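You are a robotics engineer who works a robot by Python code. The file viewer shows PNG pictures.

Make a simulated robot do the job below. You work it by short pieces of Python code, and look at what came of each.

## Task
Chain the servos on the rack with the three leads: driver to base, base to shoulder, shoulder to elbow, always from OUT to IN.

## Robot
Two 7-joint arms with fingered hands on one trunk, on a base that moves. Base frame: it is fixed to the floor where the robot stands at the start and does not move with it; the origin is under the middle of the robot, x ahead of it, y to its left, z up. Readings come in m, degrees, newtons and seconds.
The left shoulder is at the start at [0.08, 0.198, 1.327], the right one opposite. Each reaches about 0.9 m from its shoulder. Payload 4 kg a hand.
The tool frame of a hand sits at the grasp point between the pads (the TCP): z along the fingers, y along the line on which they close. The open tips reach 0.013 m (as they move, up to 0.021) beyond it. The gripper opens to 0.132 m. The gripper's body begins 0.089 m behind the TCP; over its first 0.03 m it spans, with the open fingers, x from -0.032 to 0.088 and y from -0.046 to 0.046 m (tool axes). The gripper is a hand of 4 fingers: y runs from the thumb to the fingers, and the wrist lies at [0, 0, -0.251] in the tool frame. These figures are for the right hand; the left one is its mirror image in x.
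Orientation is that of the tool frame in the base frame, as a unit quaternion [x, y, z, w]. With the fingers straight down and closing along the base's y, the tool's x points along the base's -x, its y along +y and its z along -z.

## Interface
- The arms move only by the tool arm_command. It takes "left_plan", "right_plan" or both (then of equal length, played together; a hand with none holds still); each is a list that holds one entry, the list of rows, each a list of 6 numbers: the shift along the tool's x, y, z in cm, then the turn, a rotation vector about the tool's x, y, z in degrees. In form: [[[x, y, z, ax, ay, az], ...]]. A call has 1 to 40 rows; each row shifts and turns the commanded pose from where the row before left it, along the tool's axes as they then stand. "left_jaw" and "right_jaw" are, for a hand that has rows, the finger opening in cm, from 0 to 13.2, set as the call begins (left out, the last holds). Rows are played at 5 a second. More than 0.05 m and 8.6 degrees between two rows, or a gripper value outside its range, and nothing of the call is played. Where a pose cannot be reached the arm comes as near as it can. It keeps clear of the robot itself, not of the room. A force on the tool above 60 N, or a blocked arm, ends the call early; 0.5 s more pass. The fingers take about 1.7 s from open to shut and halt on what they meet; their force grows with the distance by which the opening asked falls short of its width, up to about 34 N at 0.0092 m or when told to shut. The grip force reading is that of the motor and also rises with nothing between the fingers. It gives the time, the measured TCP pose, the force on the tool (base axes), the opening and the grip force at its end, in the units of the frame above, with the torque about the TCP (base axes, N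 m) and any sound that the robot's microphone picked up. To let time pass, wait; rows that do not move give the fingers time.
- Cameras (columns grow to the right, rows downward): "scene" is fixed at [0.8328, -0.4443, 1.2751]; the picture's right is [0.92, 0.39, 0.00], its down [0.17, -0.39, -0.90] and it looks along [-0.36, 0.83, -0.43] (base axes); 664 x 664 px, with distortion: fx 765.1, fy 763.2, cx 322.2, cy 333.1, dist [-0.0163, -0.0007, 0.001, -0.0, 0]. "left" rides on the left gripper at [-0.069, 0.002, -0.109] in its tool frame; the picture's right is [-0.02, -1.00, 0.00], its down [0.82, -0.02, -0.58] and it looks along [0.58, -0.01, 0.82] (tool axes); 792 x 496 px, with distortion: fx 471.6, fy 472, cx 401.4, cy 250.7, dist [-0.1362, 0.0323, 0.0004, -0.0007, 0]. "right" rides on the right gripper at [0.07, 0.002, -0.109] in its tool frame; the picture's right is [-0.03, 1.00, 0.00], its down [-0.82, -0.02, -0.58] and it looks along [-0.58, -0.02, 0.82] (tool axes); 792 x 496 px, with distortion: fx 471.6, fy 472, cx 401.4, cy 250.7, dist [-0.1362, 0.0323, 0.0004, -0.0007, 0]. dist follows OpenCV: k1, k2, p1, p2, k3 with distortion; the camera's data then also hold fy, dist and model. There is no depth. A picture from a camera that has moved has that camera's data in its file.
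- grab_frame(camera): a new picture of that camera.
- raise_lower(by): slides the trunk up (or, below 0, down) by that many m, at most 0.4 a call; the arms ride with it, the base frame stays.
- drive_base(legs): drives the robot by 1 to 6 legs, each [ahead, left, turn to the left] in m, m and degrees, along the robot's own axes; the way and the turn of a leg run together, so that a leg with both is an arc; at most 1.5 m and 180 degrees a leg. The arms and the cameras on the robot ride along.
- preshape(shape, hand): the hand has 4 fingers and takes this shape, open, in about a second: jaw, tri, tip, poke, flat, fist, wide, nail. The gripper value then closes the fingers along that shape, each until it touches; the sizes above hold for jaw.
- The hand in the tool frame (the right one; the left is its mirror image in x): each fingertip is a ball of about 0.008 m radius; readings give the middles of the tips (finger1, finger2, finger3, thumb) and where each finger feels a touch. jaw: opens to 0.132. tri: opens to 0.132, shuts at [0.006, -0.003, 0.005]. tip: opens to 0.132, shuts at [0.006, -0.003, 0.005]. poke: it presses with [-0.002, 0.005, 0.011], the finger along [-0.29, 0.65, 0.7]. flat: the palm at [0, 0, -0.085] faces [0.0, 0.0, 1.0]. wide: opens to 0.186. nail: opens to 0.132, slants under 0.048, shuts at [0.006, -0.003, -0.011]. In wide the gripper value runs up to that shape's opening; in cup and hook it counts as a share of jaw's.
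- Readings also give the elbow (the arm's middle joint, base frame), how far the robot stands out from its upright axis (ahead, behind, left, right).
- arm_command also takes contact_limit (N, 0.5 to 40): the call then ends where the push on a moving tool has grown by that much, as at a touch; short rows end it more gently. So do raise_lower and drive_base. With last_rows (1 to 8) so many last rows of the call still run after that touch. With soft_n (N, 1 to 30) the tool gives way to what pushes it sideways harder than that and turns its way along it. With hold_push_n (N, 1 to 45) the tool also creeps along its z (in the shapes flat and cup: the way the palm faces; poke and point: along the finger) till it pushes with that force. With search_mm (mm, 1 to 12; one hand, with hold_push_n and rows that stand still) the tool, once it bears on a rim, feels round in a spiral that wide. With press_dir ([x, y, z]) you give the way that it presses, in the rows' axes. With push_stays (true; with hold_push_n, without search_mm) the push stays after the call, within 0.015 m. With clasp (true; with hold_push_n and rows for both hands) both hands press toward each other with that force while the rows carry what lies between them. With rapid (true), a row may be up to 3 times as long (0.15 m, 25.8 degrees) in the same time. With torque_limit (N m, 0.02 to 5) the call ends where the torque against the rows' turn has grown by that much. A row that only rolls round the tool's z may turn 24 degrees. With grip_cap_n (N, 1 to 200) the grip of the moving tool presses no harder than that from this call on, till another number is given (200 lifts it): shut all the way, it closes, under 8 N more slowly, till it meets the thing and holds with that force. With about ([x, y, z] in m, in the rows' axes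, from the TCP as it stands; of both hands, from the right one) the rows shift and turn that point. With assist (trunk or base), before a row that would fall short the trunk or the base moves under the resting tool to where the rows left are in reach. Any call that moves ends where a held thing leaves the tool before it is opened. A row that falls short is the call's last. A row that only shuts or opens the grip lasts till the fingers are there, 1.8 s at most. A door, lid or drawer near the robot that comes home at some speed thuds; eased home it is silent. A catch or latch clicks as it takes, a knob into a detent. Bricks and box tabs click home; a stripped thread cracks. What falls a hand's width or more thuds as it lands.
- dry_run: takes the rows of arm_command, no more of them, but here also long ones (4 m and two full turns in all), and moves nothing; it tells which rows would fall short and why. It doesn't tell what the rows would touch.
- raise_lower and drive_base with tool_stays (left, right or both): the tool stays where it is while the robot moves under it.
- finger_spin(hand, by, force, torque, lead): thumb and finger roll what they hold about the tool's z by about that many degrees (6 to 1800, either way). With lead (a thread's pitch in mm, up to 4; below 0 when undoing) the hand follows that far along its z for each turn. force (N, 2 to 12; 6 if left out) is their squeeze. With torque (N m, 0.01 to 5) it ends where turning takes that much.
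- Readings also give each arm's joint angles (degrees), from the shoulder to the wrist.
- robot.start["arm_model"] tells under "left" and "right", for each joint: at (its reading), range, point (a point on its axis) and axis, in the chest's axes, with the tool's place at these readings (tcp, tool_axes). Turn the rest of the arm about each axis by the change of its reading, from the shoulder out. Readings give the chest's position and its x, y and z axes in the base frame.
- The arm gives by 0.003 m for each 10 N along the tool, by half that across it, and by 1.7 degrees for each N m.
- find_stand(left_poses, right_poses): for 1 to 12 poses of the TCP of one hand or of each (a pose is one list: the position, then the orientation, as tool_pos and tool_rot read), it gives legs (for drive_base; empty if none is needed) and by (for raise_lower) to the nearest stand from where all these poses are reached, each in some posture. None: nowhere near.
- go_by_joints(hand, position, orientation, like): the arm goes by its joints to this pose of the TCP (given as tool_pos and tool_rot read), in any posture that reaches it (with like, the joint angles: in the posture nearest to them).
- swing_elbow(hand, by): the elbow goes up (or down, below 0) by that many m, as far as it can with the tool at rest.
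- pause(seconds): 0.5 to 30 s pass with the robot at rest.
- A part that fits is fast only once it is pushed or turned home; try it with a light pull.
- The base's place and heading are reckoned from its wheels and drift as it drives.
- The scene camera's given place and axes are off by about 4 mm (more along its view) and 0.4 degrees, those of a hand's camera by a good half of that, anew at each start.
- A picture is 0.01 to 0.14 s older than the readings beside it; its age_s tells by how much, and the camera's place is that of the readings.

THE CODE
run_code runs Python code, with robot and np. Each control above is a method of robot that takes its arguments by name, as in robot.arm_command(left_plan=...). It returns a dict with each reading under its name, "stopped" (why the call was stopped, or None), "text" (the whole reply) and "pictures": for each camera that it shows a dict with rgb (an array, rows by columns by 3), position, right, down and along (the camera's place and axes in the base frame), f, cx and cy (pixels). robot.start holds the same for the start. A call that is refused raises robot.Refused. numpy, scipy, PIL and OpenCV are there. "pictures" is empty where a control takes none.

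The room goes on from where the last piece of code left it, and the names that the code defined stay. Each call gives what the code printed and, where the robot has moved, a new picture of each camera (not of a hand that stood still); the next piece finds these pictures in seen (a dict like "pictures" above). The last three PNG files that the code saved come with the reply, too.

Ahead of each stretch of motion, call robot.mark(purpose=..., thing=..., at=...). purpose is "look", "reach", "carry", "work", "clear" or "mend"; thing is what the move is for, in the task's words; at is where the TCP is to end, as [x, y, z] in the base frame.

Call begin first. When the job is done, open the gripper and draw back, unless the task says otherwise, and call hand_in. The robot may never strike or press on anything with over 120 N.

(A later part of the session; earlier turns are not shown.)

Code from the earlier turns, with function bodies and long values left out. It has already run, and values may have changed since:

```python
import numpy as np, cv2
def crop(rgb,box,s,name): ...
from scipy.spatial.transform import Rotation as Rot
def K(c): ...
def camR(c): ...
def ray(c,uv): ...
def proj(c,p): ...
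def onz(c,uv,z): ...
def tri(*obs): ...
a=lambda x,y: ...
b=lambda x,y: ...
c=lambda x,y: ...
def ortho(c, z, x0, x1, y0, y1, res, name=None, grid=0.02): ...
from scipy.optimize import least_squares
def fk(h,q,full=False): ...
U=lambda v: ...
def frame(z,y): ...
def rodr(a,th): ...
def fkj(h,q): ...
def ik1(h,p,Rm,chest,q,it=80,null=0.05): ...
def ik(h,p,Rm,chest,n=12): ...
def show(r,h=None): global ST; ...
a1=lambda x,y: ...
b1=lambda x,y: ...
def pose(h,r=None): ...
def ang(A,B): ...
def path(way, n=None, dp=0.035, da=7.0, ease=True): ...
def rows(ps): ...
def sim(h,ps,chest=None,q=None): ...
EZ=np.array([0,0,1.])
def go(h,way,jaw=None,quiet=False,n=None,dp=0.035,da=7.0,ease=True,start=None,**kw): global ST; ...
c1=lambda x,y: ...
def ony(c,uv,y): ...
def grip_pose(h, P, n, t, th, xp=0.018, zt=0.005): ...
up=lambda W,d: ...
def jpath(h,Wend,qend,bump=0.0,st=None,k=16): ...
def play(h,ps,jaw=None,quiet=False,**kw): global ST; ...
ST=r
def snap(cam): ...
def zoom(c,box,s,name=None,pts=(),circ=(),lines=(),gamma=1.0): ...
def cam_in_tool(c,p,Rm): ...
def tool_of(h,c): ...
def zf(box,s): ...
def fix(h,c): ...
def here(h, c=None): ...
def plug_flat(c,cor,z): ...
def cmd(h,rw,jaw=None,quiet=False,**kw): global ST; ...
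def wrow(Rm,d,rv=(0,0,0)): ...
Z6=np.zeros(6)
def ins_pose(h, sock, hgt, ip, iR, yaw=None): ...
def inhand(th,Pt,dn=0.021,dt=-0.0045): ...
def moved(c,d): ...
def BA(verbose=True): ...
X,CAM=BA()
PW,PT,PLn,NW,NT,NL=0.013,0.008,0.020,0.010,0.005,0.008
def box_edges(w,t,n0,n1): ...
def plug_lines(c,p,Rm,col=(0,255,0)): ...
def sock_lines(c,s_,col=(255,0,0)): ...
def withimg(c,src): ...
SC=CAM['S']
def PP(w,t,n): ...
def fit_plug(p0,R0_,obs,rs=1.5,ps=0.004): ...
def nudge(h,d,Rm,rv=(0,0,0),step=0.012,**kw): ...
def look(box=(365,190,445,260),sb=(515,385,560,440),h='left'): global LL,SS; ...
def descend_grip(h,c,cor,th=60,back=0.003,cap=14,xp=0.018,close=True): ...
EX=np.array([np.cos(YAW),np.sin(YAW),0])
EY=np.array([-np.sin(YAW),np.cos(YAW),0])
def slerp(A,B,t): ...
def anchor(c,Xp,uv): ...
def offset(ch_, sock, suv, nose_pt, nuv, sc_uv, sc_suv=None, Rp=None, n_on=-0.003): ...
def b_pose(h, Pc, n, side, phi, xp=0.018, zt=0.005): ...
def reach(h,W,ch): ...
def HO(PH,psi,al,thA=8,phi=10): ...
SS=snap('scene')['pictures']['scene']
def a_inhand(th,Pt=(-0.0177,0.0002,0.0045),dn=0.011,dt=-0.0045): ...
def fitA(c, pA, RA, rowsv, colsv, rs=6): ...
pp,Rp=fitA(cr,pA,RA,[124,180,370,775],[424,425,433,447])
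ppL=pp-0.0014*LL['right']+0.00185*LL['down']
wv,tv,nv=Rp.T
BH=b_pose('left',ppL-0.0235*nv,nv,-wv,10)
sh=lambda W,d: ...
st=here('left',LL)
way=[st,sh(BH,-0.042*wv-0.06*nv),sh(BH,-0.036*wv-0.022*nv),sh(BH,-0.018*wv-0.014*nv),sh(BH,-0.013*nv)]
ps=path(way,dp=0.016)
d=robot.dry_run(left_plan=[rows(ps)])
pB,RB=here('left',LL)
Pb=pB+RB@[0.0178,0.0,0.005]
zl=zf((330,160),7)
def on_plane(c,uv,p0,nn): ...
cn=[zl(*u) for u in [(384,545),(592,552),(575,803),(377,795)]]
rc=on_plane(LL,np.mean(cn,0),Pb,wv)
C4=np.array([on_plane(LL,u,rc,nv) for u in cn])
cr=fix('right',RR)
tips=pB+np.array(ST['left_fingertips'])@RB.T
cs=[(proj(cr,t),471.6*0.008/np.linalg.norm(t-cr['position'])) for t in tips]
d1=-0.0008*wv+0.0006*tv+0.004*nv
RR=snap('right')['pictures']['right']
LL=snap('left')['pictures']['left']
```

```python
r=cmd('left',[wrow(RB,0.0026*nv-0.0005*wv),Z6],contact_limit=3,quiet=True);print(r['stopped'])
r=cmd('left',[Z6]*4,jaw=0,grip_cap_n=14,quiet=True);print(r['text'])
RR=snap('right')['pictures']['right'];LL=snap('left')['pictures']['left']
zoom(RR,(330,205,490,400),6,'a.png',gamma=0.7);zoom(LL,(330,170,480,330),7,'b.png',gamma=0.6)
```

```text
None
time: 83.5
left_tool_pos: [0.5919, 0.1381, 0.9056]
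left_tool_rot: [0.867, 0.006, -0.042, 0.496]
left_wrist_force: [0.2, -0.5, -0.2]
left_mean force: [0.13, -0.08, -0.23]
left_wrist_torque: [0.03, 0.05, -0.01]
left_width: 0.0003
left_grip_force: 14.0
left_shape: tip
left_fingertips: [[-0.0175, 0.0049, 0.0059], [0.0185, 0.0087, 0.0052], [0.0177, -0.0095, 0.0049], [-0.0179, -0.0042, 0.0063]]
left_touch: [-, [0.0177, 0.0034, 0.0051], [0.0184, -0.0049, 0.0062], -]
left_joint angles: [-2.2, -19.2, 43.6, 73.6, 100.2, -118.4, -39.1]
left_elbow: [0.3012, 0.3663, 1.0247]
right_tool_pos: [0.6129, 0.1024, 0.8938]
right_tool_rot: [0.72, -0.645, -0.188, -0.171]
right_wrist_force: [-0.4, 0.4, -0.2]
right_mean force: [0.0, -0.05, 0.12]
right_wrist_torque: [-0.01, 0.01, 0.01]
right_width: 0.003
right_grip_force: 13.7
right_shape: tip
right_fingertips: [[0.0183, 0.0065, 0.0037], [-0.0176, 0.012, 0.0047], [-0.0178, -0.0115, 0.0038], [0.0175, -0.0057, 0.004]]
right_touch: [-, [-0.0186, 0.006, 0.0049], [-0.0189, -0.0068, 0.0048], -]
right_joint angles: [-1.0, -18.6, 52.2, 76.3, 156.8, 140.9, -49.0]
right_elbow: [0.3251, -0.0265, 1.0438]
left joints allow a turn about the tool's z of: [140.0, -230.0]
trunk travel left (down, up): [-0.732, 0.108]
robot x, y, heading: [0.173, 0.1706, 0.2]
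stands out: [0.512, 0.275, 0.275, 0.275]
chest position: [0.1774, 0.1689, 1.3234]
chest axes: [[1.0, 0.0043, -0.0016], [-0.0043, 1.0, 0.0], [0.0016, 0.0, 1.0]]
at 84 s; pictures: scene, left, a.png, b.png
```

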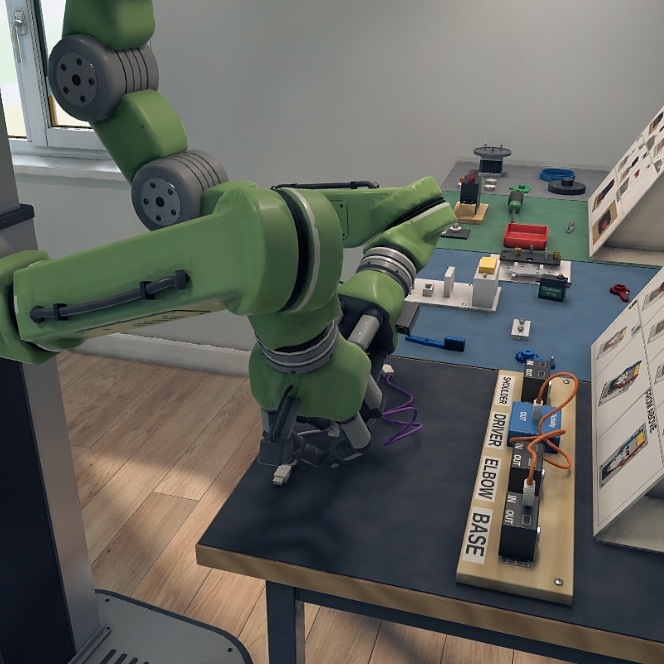

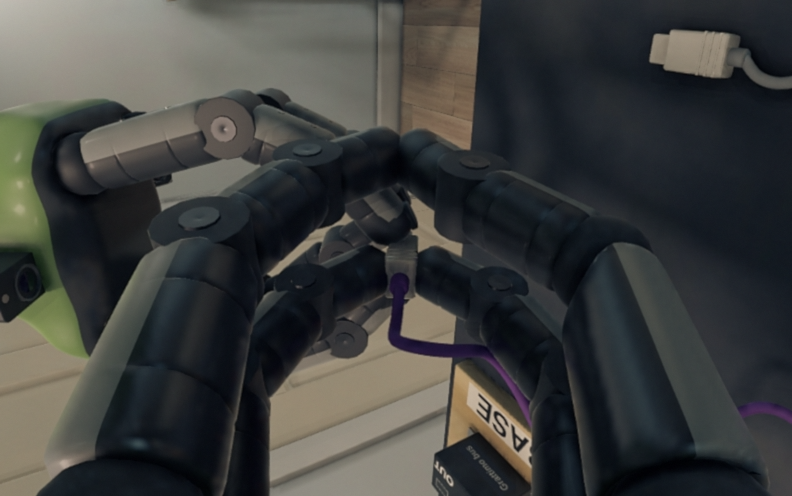

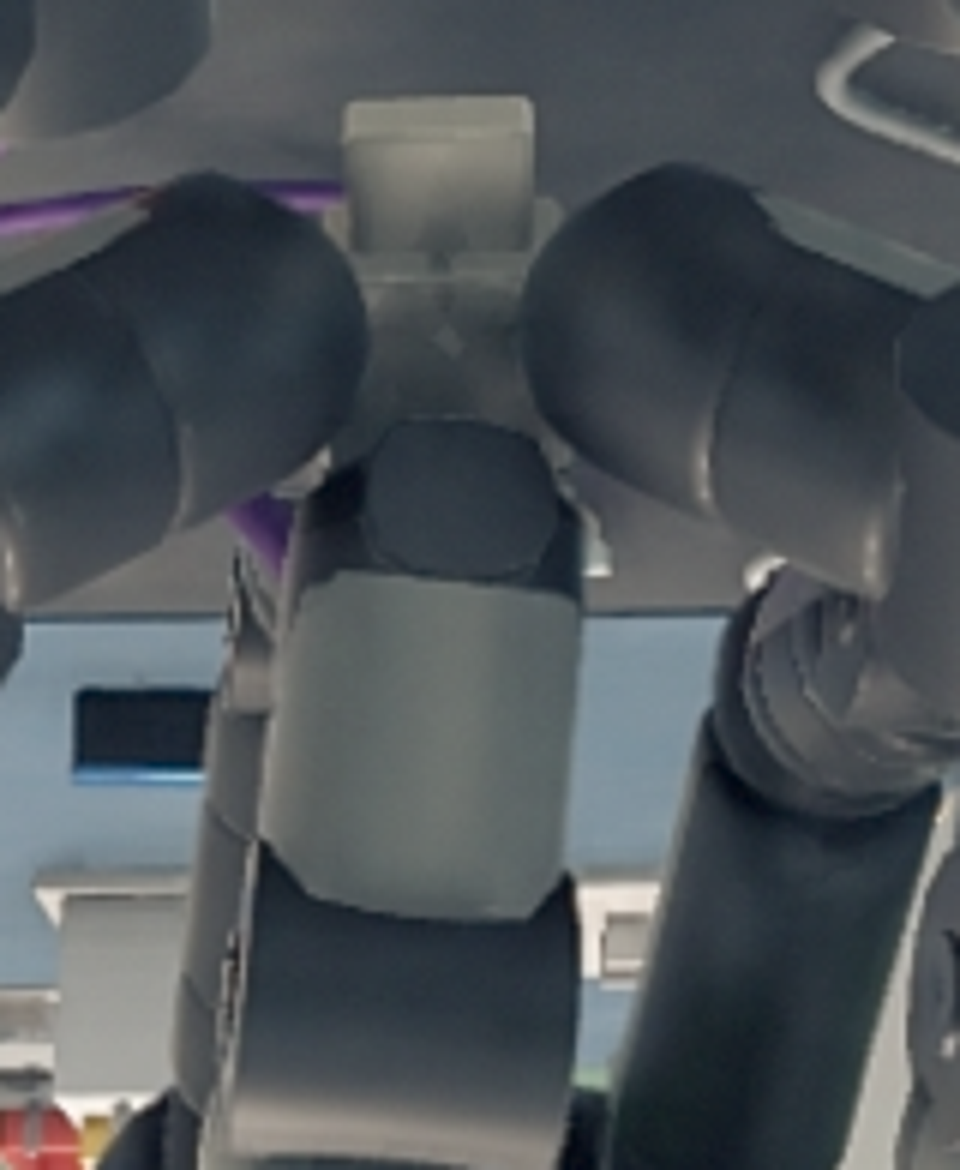

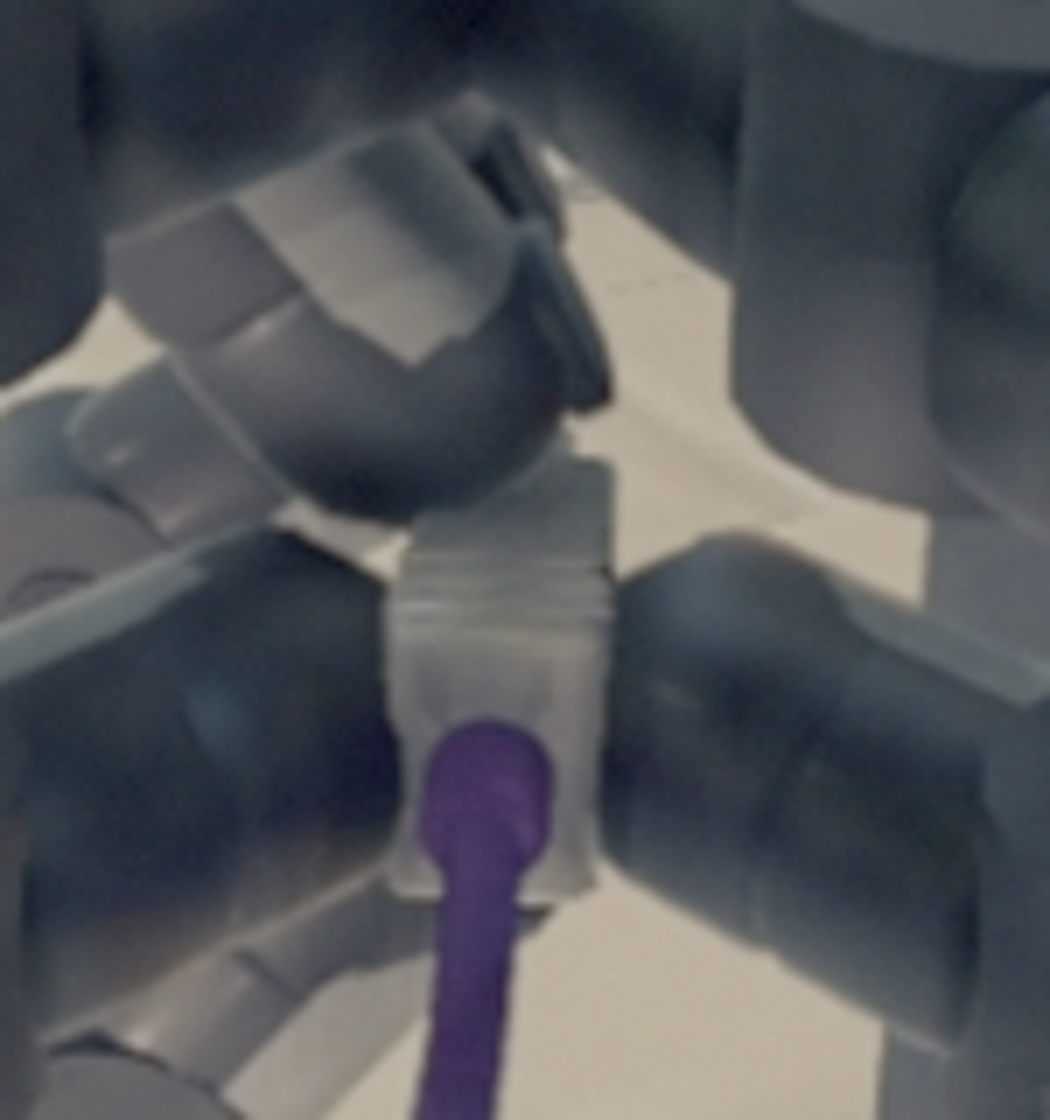

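```python
LB0=LL
robot.mark(purpose='clear',thing='purple lead plug, now in the left hand',at=[0.55,-0.10,0.94])
r=cmd('right',[Z6],jaw=2.4,quiet=True);print(r['left_touch'],r.get('right_touch'),r['left_wrist_force'],r['right_wrist_force'])
RR=snap('right')['pictures']['right'];LL=snap('left')['pictures']['left']
zoom(RR,(330,205,490,400),6,'a.png',gamma=0.7);zoom(LL,(350,200,450,330),8,'b.png',gamma=0.6)
```

```text
[None, [0.0181, 0.0043, 0.0051], [0.0188, -0.0051, 0.0047], None] None [-0.1, 0.2, -0.8] [0.3, 0.4, -0.1]
at 85 s; pictures: scene, right, a.png, b.png
```

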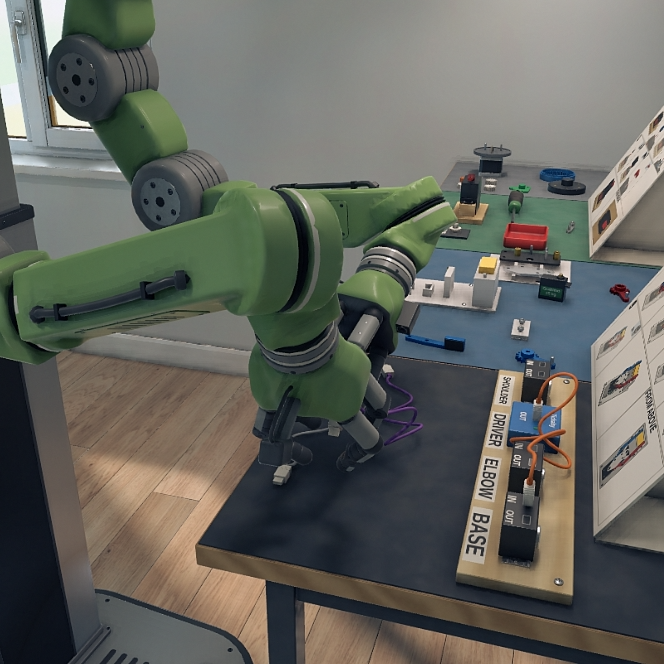

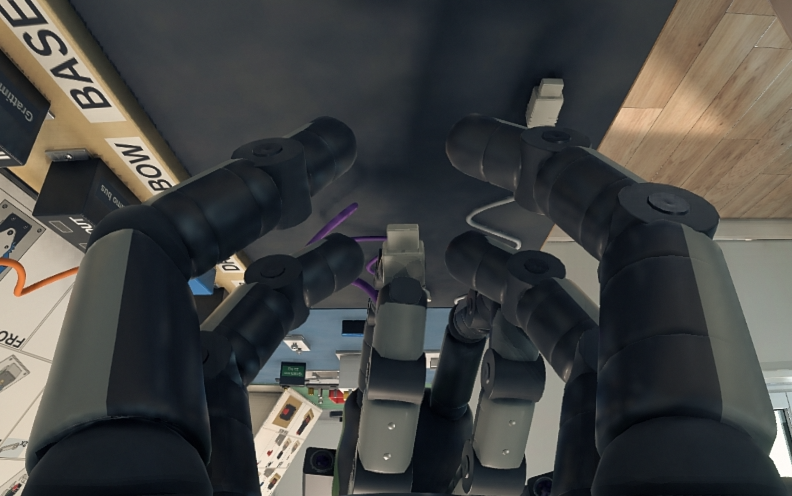

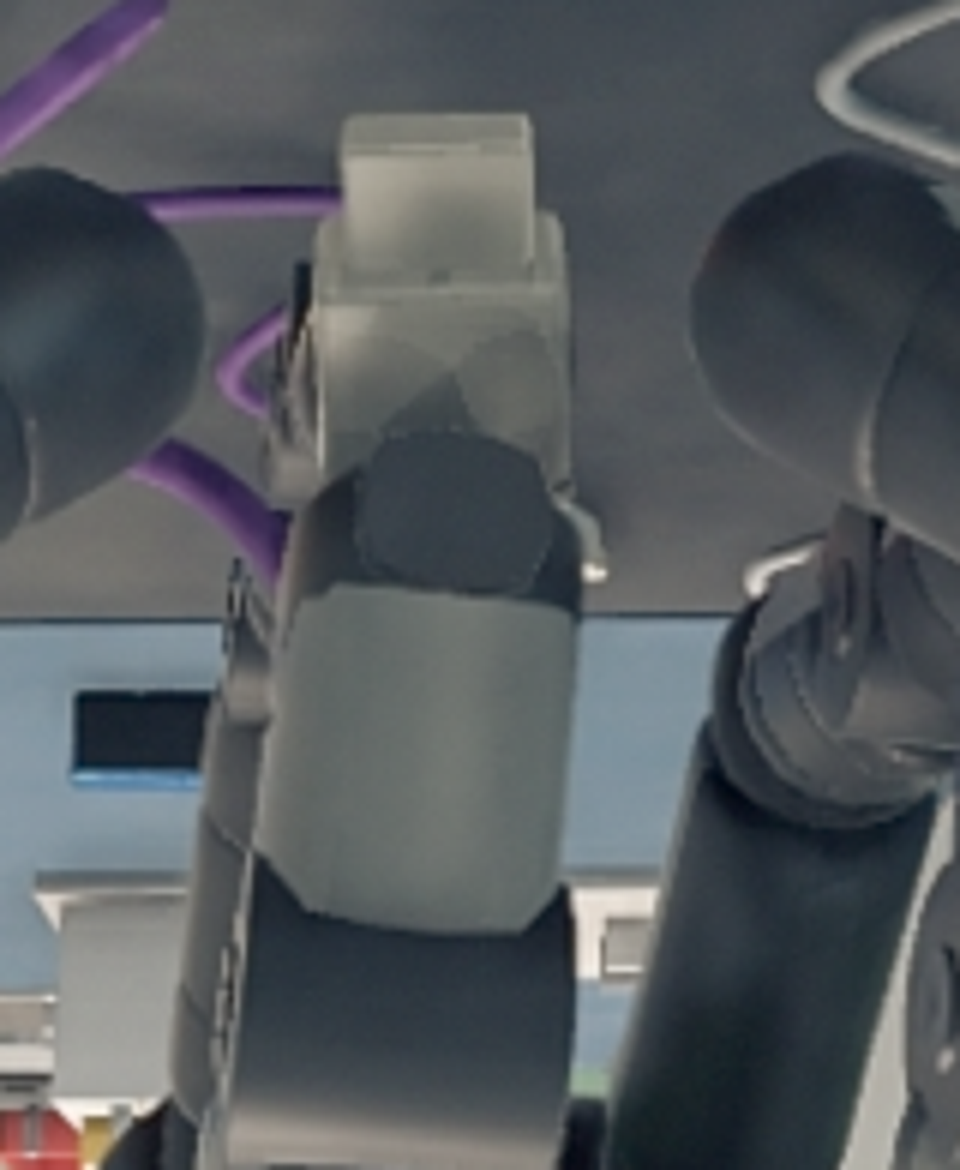

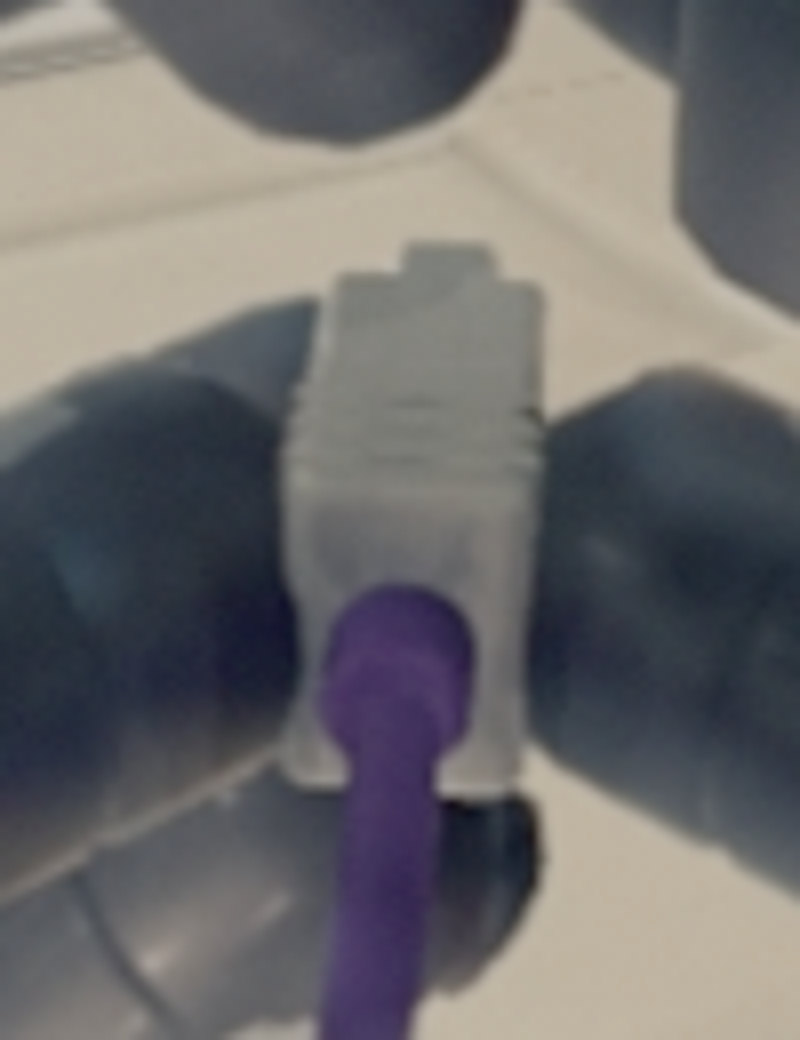

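```python
def fitB(c,uvs,phi=10,prior=None,verbose=True):
    # plug pose in the left tool frame from four edge midpoints; plug frame: w away from the camera, t = picture's left, n along the fingers
    pB,RB=tool_of('left',c);ph=np.radians(phi)
    n=np.array([np.sin(ph),0,np.cos(ph)]);w=np.array([np.cos(ph),0,-np.sin(ph)]);R0_=np.array([w,np.cross(n,w),n]).T
    Pt=np.array([0.018,-0.0004,0.005]);e=0.0002
    pts=[PP(-NW/2+e,0,-e),PP(-PW/2+e,0,-NL-e),PP(-PW/2,0,-NL-PLn),PP(PW/2-e,0,-NL-PLn+e)]
    def un(x):
        Rm=R0_@Rot.from_rotvec(x[3:]).as_matrix();return Pt+R0_@x[:3]+Rm@[0,0,0.0235],Rm
    def f(x):
        p,Rm=un(x)
        res=np.concatenate([(proj(c,pB+RB@(p+Rm@q_))-uv)/0.4 for q_,uv in zip(pts,uvs) if uv is not None])
        return np.r_[res,x[0]/0.0008,x[1]/0.002,x[2]/0.0012,np.degrees(x[3:])/[5,3,1.0]]
    s_=least_squares(f,np.zeros(6),x_scale=[1e-3]*3+[1e-2]*3)
    if verbose: print('shift w,t,n',(s_.x[:3]*1e3).round(2),'rot',np.degrees(s_.x[3:]).round(2),(s_.fun[:-6]*.4).round(1))
    return un(s_.x)
z_=zf((350,200),8)
ipB,iRB=fitB(LL,[z_(450,244),z_(439,278),z_(410,483),z_(402,792)]);print(ipB,iRB)
pB,RB=here('left',LL)
zoom(LL,(350,200,450,330),8,'b.png',gamma=0.6,lines=plug_lines(LL,pB+RB@ipB,RB@iRB))
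cr=fix('right',RR)
zoom(RR,(330,205,490,400),6,'a.png',gamma=0.7,lines=plug_lines(cr,pB+RB@ipB,RB@iRB))
```

```text
shift w,t,n [ 0.96 -0.08 -1.71] rot [ 3.92  1.1  -0.06] [-0.1 -0.2  0.1  0.3 -0.   0.   0.  -0.2]
[ 0.0232 -0.0021  0.0262] [[ 0.9813  0.0135  0.1921]
 [-0.0003  0.9977 -0.0683]
 [-0.1925  0.067   0.979 ]]
at 85 s; pictures: b.png, a.png
```

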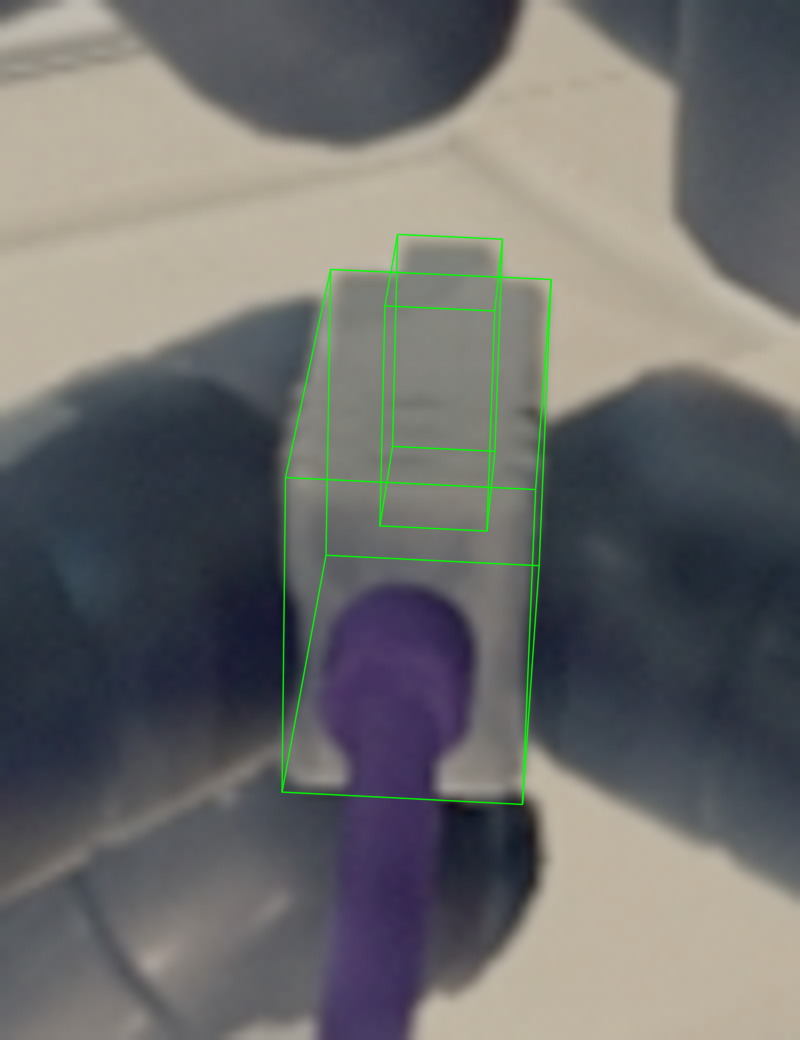

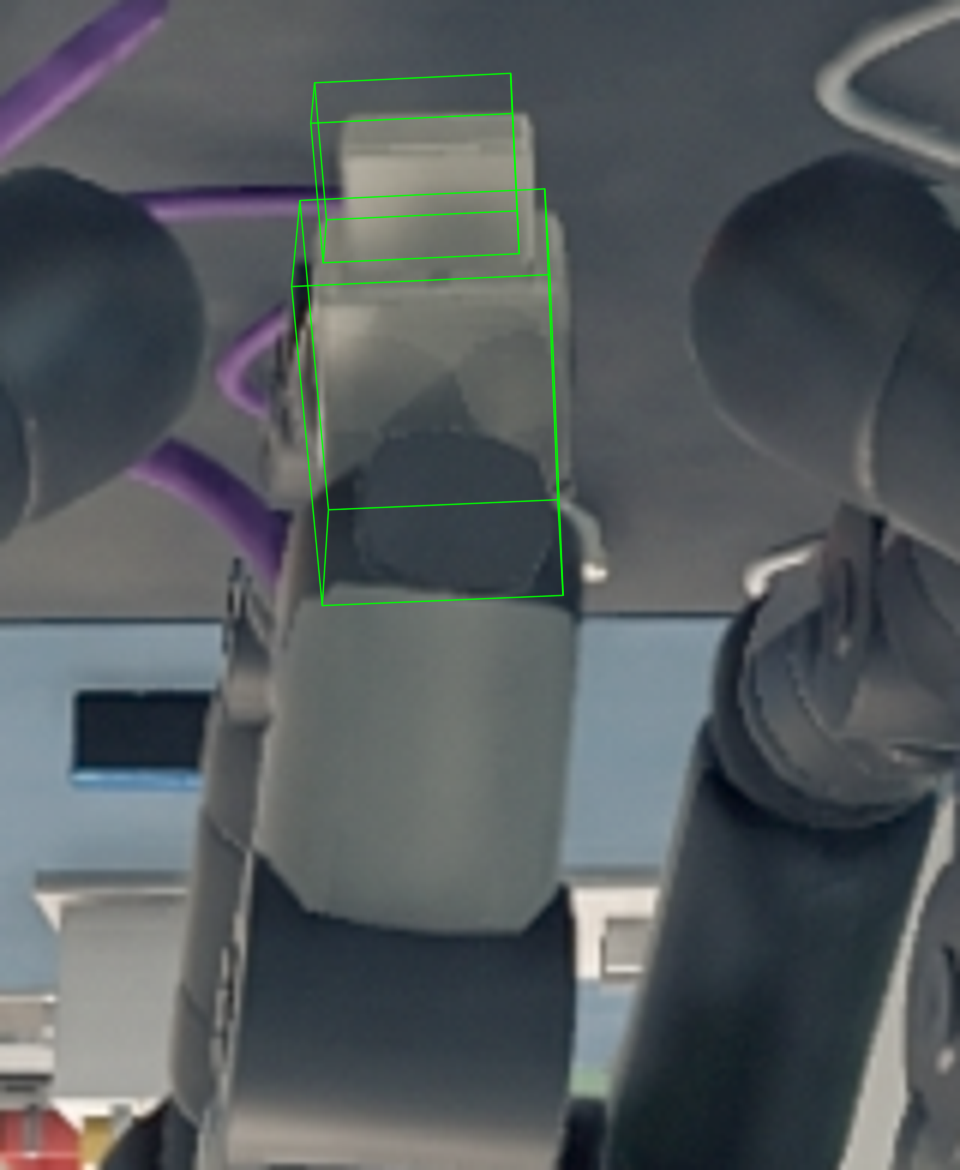

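```python
WB=np.array([EY,EX,-EZ]).T
def insB(sock,hgt,ip,iR):
    Rm=WB@iR.T;return np.array(sock)+[0,0,hgt]-Rm@ip,Rm
DR=np.array([0.002,-0.002,0])
HB=insB(X['baseOUT']+DR-0.003*EY,0.013,ipB,iRB)
stL=here('left',LL);stR=here('right',RR)
wayL=[stL,(stL[0]+[0.03,0.003,0.02],slerp(stL[1],HB[1],0.25)),(HB[0]+[-0.045,-0.008,0.05],slerp(stL[1],HB[1],0.85)),sh(HB,0.025*EZ-0.005*EY),HB]
psL=path(wayL,dp=0.022);psL=[psL[0]]*3+psL
WR=(np.array([0.54,-0.09,0.94]),grip_pose('right',[0,0,0],-EY,EZ,5)[1])
wayR=[stR,sh(stR,0.035*U(tv+nv)),WR]
psR=path(wayR,dp=0.025);psR=psR+[psR[-1]]*(len(psL)-len(psR));print(len(psL),len(psR))
print(sim('left',psL).round(0)[::3]);print(sim('right',psR).round(0)[::3])
d=robot.dry_run(left_plan=[rows(psL)],right_plan=[rows(psR)]);print(d['text'])
if 'every row' in d['text']:
    robot.mark(purpose='carry',thing='purple lead plug to base OUT',at=list(map(float,HB[0]-[0,0,0.013])))
    r=robot.arm_command(left_plan=[rows(psL)],right_plan=[rows(psR)]);show(r,'left');CMD={}
    look(box=(340,180,460,320),sb=(495,470,555,545))
```

```text
21 21
[[  -2.  -21.   46.   71.  100. -118.  -41.    0.]
 [  -2.  -23.   51.   67.   99. -117.  -42.    0.]
 [  -3.  -25.   52.   75.   91. -112.  -26.    0.]
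 [  -9.  -23.   53.   79.   76. -108.   -1.    0.]
 [ -18.  -15.   59.   67.   60. -107.   26.    0.]
 [ -23.    3.   61.   44.   50. -109.   49.    0.]
 [ -24.   32.   34.   33.   44. -110.   66.    0.]]
[[ -2. -17.  49.  78. 156. 142. -49.   0.]
 [  4. -21.  60.  71. 147. 149. -60.   0.]
 [  6. -33.  77.  69. 127. 153. -72.   0.]
 [  7. -46.  80.  82. 111. 154. -80.   0.]
 [  8. -48.  80.  84. 109. 154. -81.   0.]
 [  8. -48.  80.  84. 109. 154. -81.   0.]
 [  8. -48.  80.  84. 109. 154. -81.   0.]]
right hand would fall short: row 8, 10 (row 8: the arm would meet the robot's body; short by 0.025 m and 5.0 degrees; the last pose is in reach with the trunk moved by 0.05 m; with assist the robot looks for a place from which the rows are in reach)
left fingertips at the last pose, as now bent (base frame): [[0.801, 0.079, 0.889], [0.801, 0.115, 0.883], [0.782, 0.113, 0.882], [0.791, 0.078, 0.888]]
right fingertips at the last pose, as now bent (base frame): [[0.523, -0.111, 0.935], [0.518, -0.075, 0.932], [0.558, -0.071, 0.932], [0.561, -0.107, 0.935]]
at 85 s; pictures: scene
```

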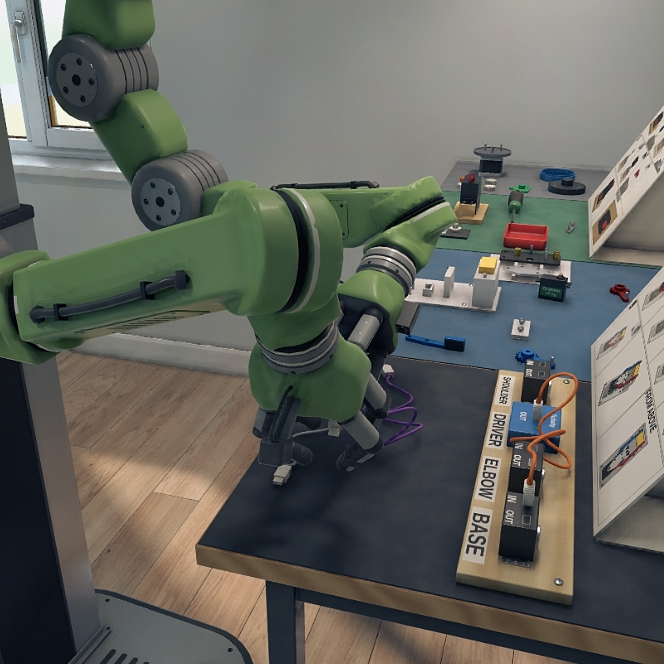

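```python
WR=(np.array([0.58,-0.07,0.895]),WR[1])
wayR=[stR,sh(stR,0.03*U(tv+nv)),WR]
psR=path(wayR,dp=0.022);psR=psR+[psR[-1]]*(len(psL)-len(psR));print(len(psL),len(psR))
d=robot.dry_run(left_plan=[rows(psL)],right_plan=[rows(psR)]);print(d['text'])
if 'every row' in d['text']:
    robot.mark(purpose='carry',thing='purple lead plug to base OUT',at=list(map(float,HB[0]-[0,0,0.013])))
    r=robot.arm_command(left_plan=[rows(psL)],right_plan=[rows(psR)]);show(r,'left');CMD={}
    look(box=(340,180,460,320),sb=(495,470,555,545))
```

```text
21 21
every row is in reach
left fingertips at the last pose, as now bent (base frame): [[0.801, 0.079, 0.889], [0.801, 0.115, 0.883], [0.782, 0.113, 0.882], [0.791, 0.078, 0.888]]
right fingertips at the last pose, as now bent (base frame): [[0.563, -0.09, 0.89], [0.558, -0.055, 0.887], [0.598, -0.051, 0.888], [0.602, -0.086, 0.89]]
time: 89.5
left_tool_pos: [0.7923, 0.0976, 0.8905]
left_tool_rot: [0.67, 0.735, -0.041, 0.093]
left_wrist_force: [0.6, 0.2, 0.0]
left_wrist_torque: [-0.04, 0.0, -0.03]
left_width: 0.0003
left_grip_force: 13.7
left_shape: tip
left_fingertips: [[-0.0175, 0.0049, 0.0059], [0.0185, 0.0087, 0.0052], [0.0177, -0.0095, 0.0049], [-0.0179, -0.0042, 0.0063]]
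left_touch: [-, [0.0181, 0.0033, 0.0047], [0.0182, -0.0051, 0.0056], -]
left_joint angles: [-23.6, 31.1, 36.8, 26.8, 40.5, -103.8, 61.3]
left_elbow: [0.4877, 0.2637, 1.1513]
left joints allow a turn about the tool's z of: [240.0, -110.0]
chest position: [0.177, 0.1681, 1.3233]
tool from camera [0.793  0.0975 0.8903]
at 90 s; pictures: scene, right, left, a.png
```

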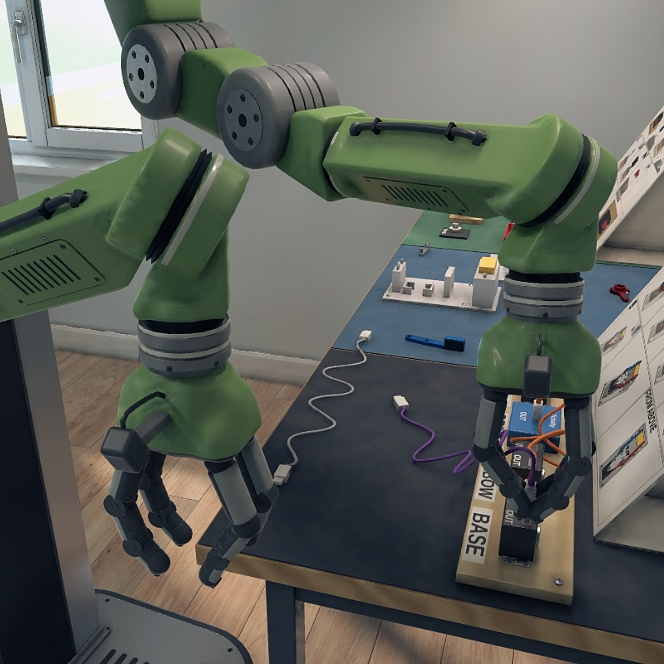

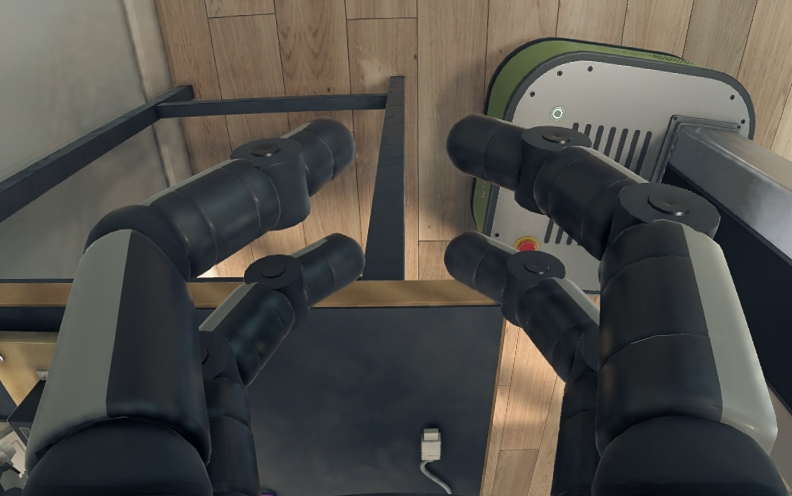

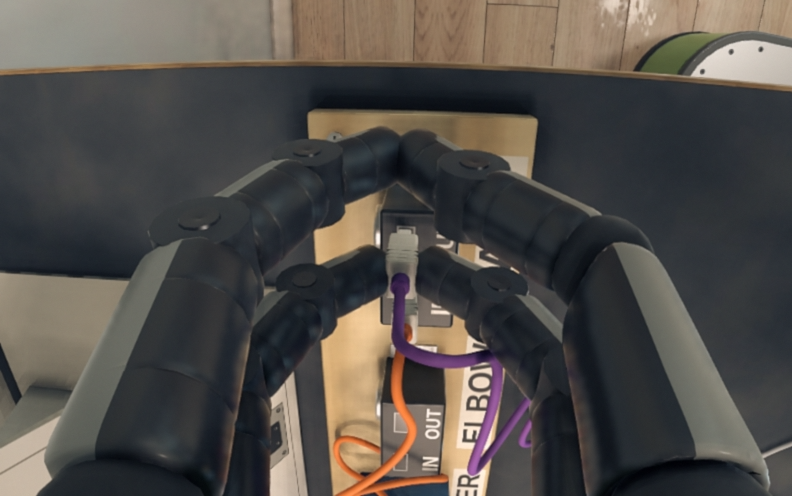

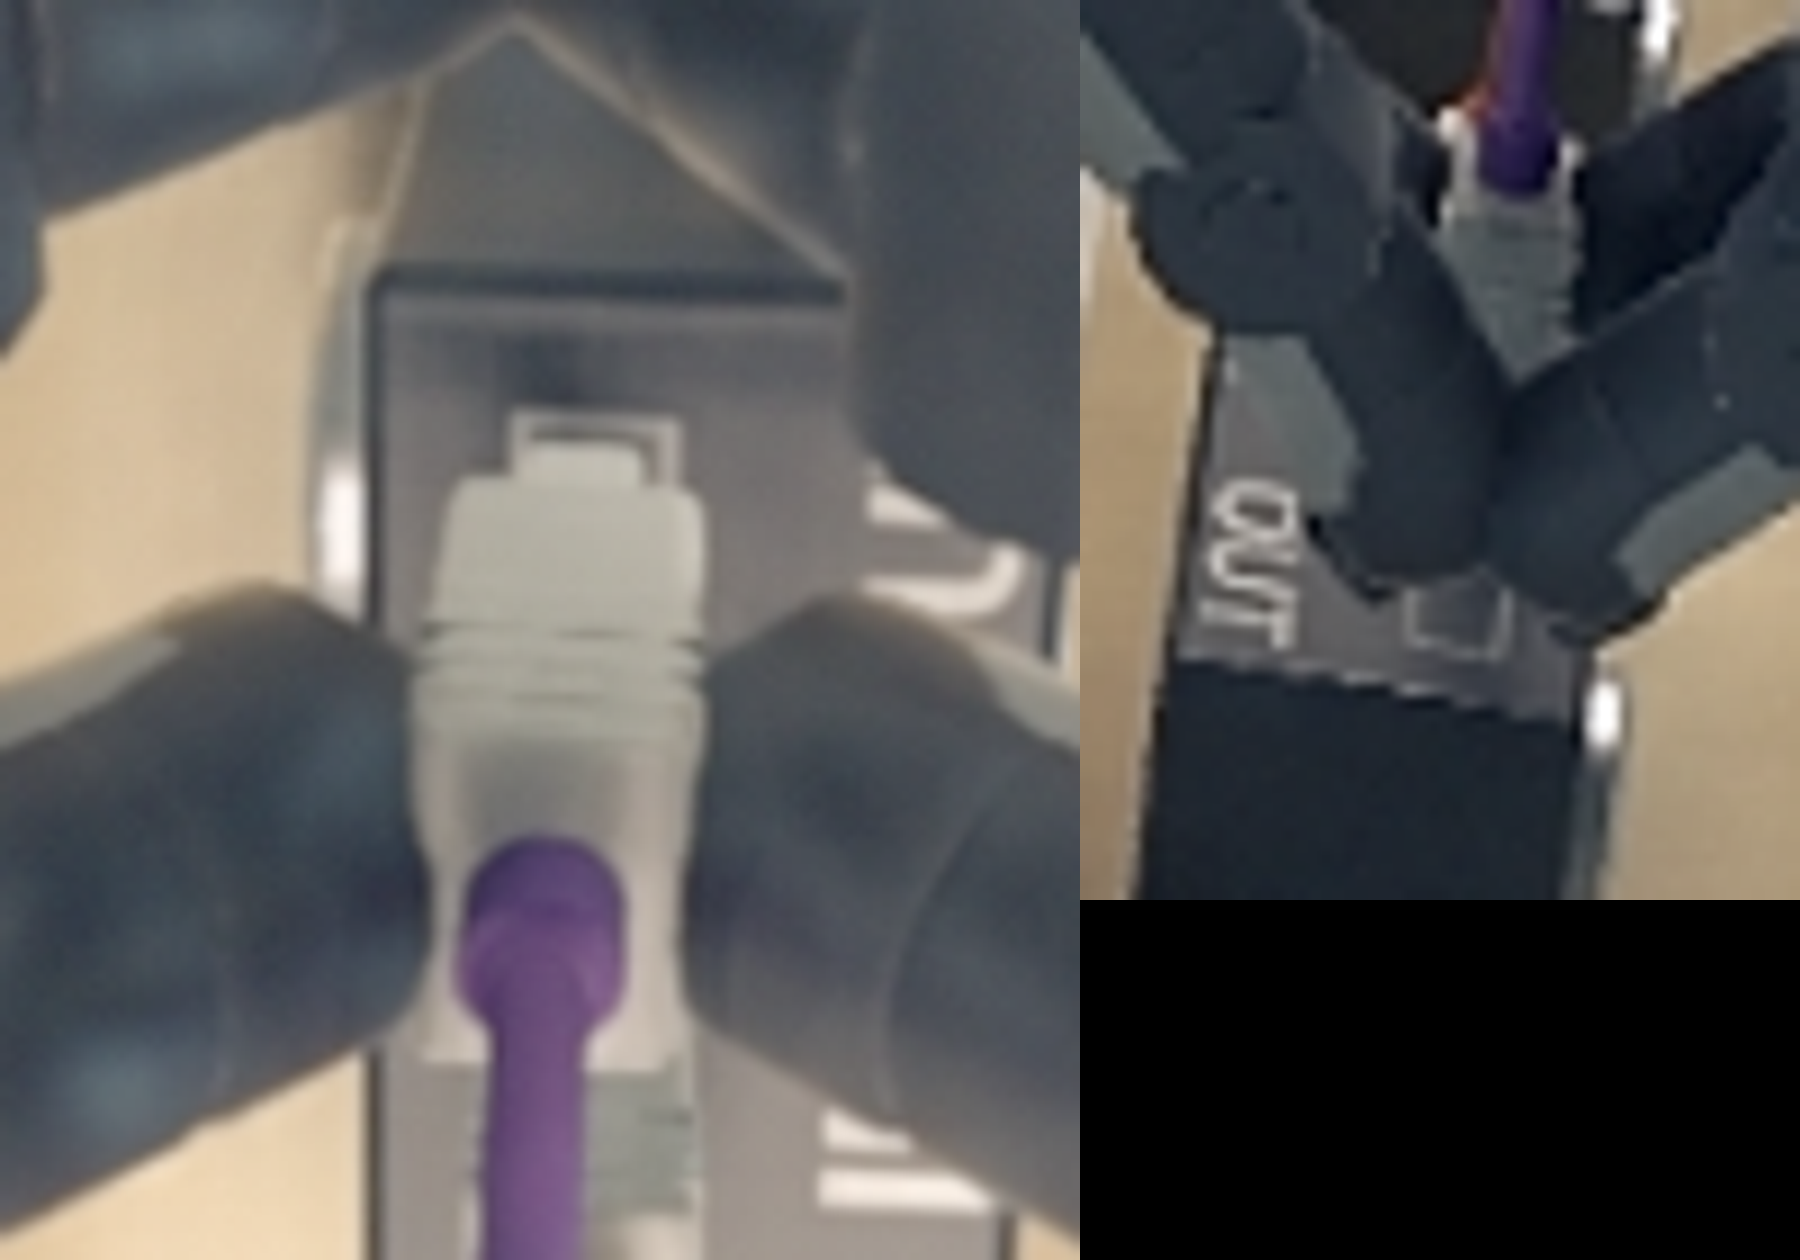

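```python
LB1=LL
zoom(LL,(370,390,460,490),10,'a.png',gamma=0.8)
zoom(LL,(300,100,400,170),10,'b.png',gamma=0.8)
zoom(LL,(375,205,435,310),11,'c.png',gamma=1.0)
```

```text
at 90 s; pictures: a.png, b.png, c.png
```

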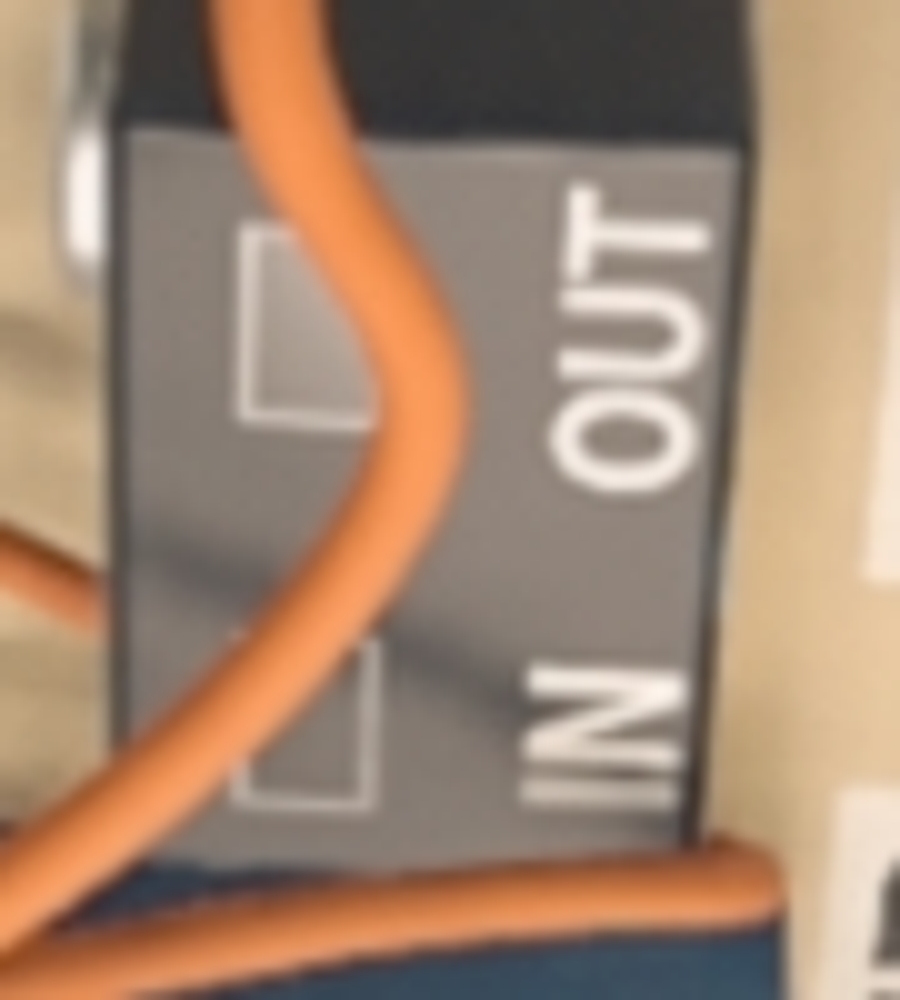

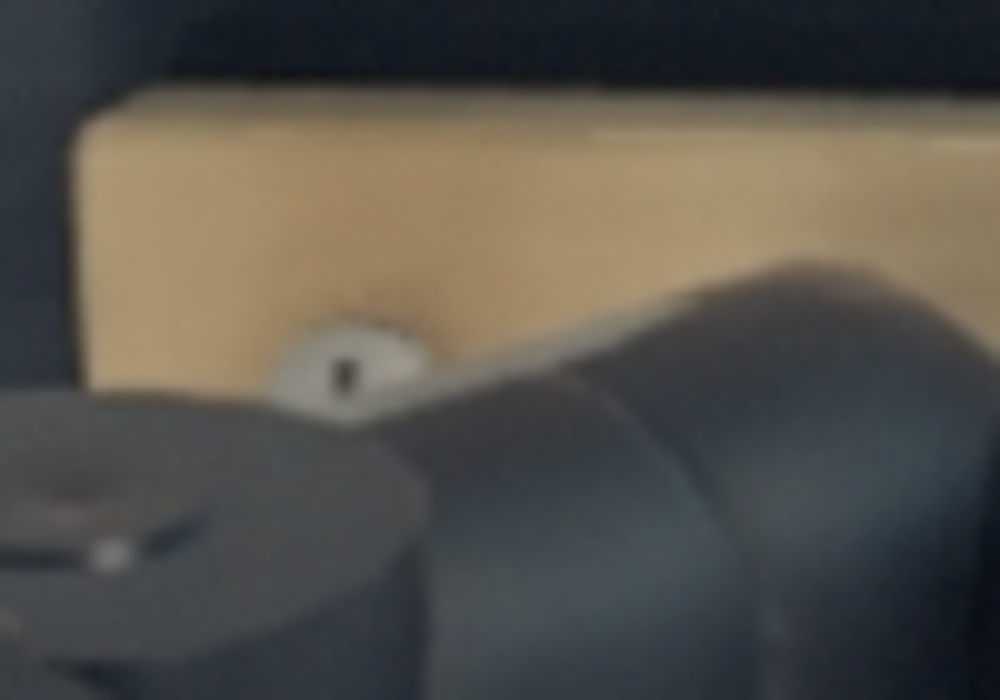

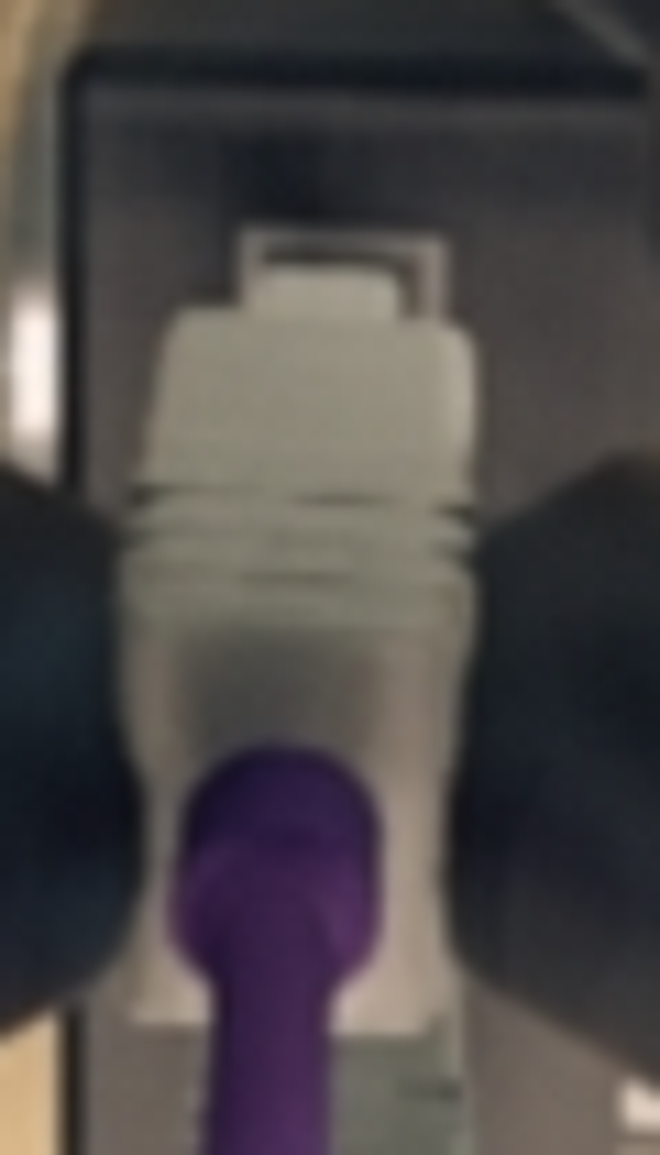

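```python
def cornr(k,ex,ey): return X[k]+EX*0.00335*ex+EY*0.0059*ey
def register(c,obs,d0=np.zeros(3),sp=0.004,sr=0.25):
    def f(x):
        e=moved(c,x);return np.r_[np.concatenate([(proj(e,q_)-uv)/0.35 for q_,uv in obs]),(x[:3]-d0)/sp,np.degrees(x[3:])/sr]
    s_=least_squares(f,np.r_[d0,0,0,0],x_scale=1e-3);print('camera shift mm',(s_.x[:3]*1e3).round(2),'deg',np.degrees(s_.x[3:]).round(2),'res',(s_.fun[:-6]*.35).round(1))
    return moved(c,s_.x),s_.x
za,zb,zc=zf((370,390),10),zf((300,100),10),zf((375,205),11)
obs=[(cornr('elbOUT',1,-1),za(247,230)),(cornr('elbOUT',1,1),za(245,416)),(cornr('elbIN',1,1),za(238,799)),(cornr('elbIN',-1,1),za(368,806)),(cornr('elbIN',-1,-1),za(375,642)),
     (cornr('baseOUT',1,-1),zc(247,236)),(cornr('baseOUT',-1,-1),zc(437,243)),(X['screw1'],zb(351,398))]
CB,dB=register(LL,obs)
ipB,iRB=fitB(LL,[zc(328,269),zc(323,313),zc(298,618),zc(281,1026)])
pB,RB=tool_of('left',CB);pp=pB+RB@ipB;Rp=RB@iRB
x=pp-X['baseOUT'];print('nose rel socket: ahead %.2f left %.2f up %.2f'%(x@EX*1e3,x@EY*1e3,x[2]*1e3))
rv=np.degrees(Rot.from_matrix(WB@Rp.T).as_rotvec());print('turn needed',rv)
zoom(LL,(375,205,435,310),11,'c.png',lines=plug_lines(CB,pp,Rp)+sock_lines(CB,X['baseOUT']))
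zoom(SS,(505,470,550,530),16,'b.png',lines=plug_lines(SC,pp,Rp)+sock_lines(SC,X['baseOUT']),gamma=0.7)
```

```text
camera shift mm [-1.59  0.31 -2.18] deg [ 0.3   0.1  -0.27] res [-0.4  0.1 -0.4  0.4 -0.2 -0.1  0.4 -0.   0.3 -0.3 -0.5 -0.2  0.6 -0.2  0.2  0.3]
shift w,t,n [ 1.26 -0.15 -0.97] rot [ 2.55 -0.26  0.49] [ 0.1 -0.6 -0.1  0.7 -0.1 -0.4  0.1  0.2]
nose rel socket: ahead 0.13 left -3.95 up 9.16
turn needed [1.0159 1.2288 1.0255]
at 90 s; pictures: c.png, b.png
```

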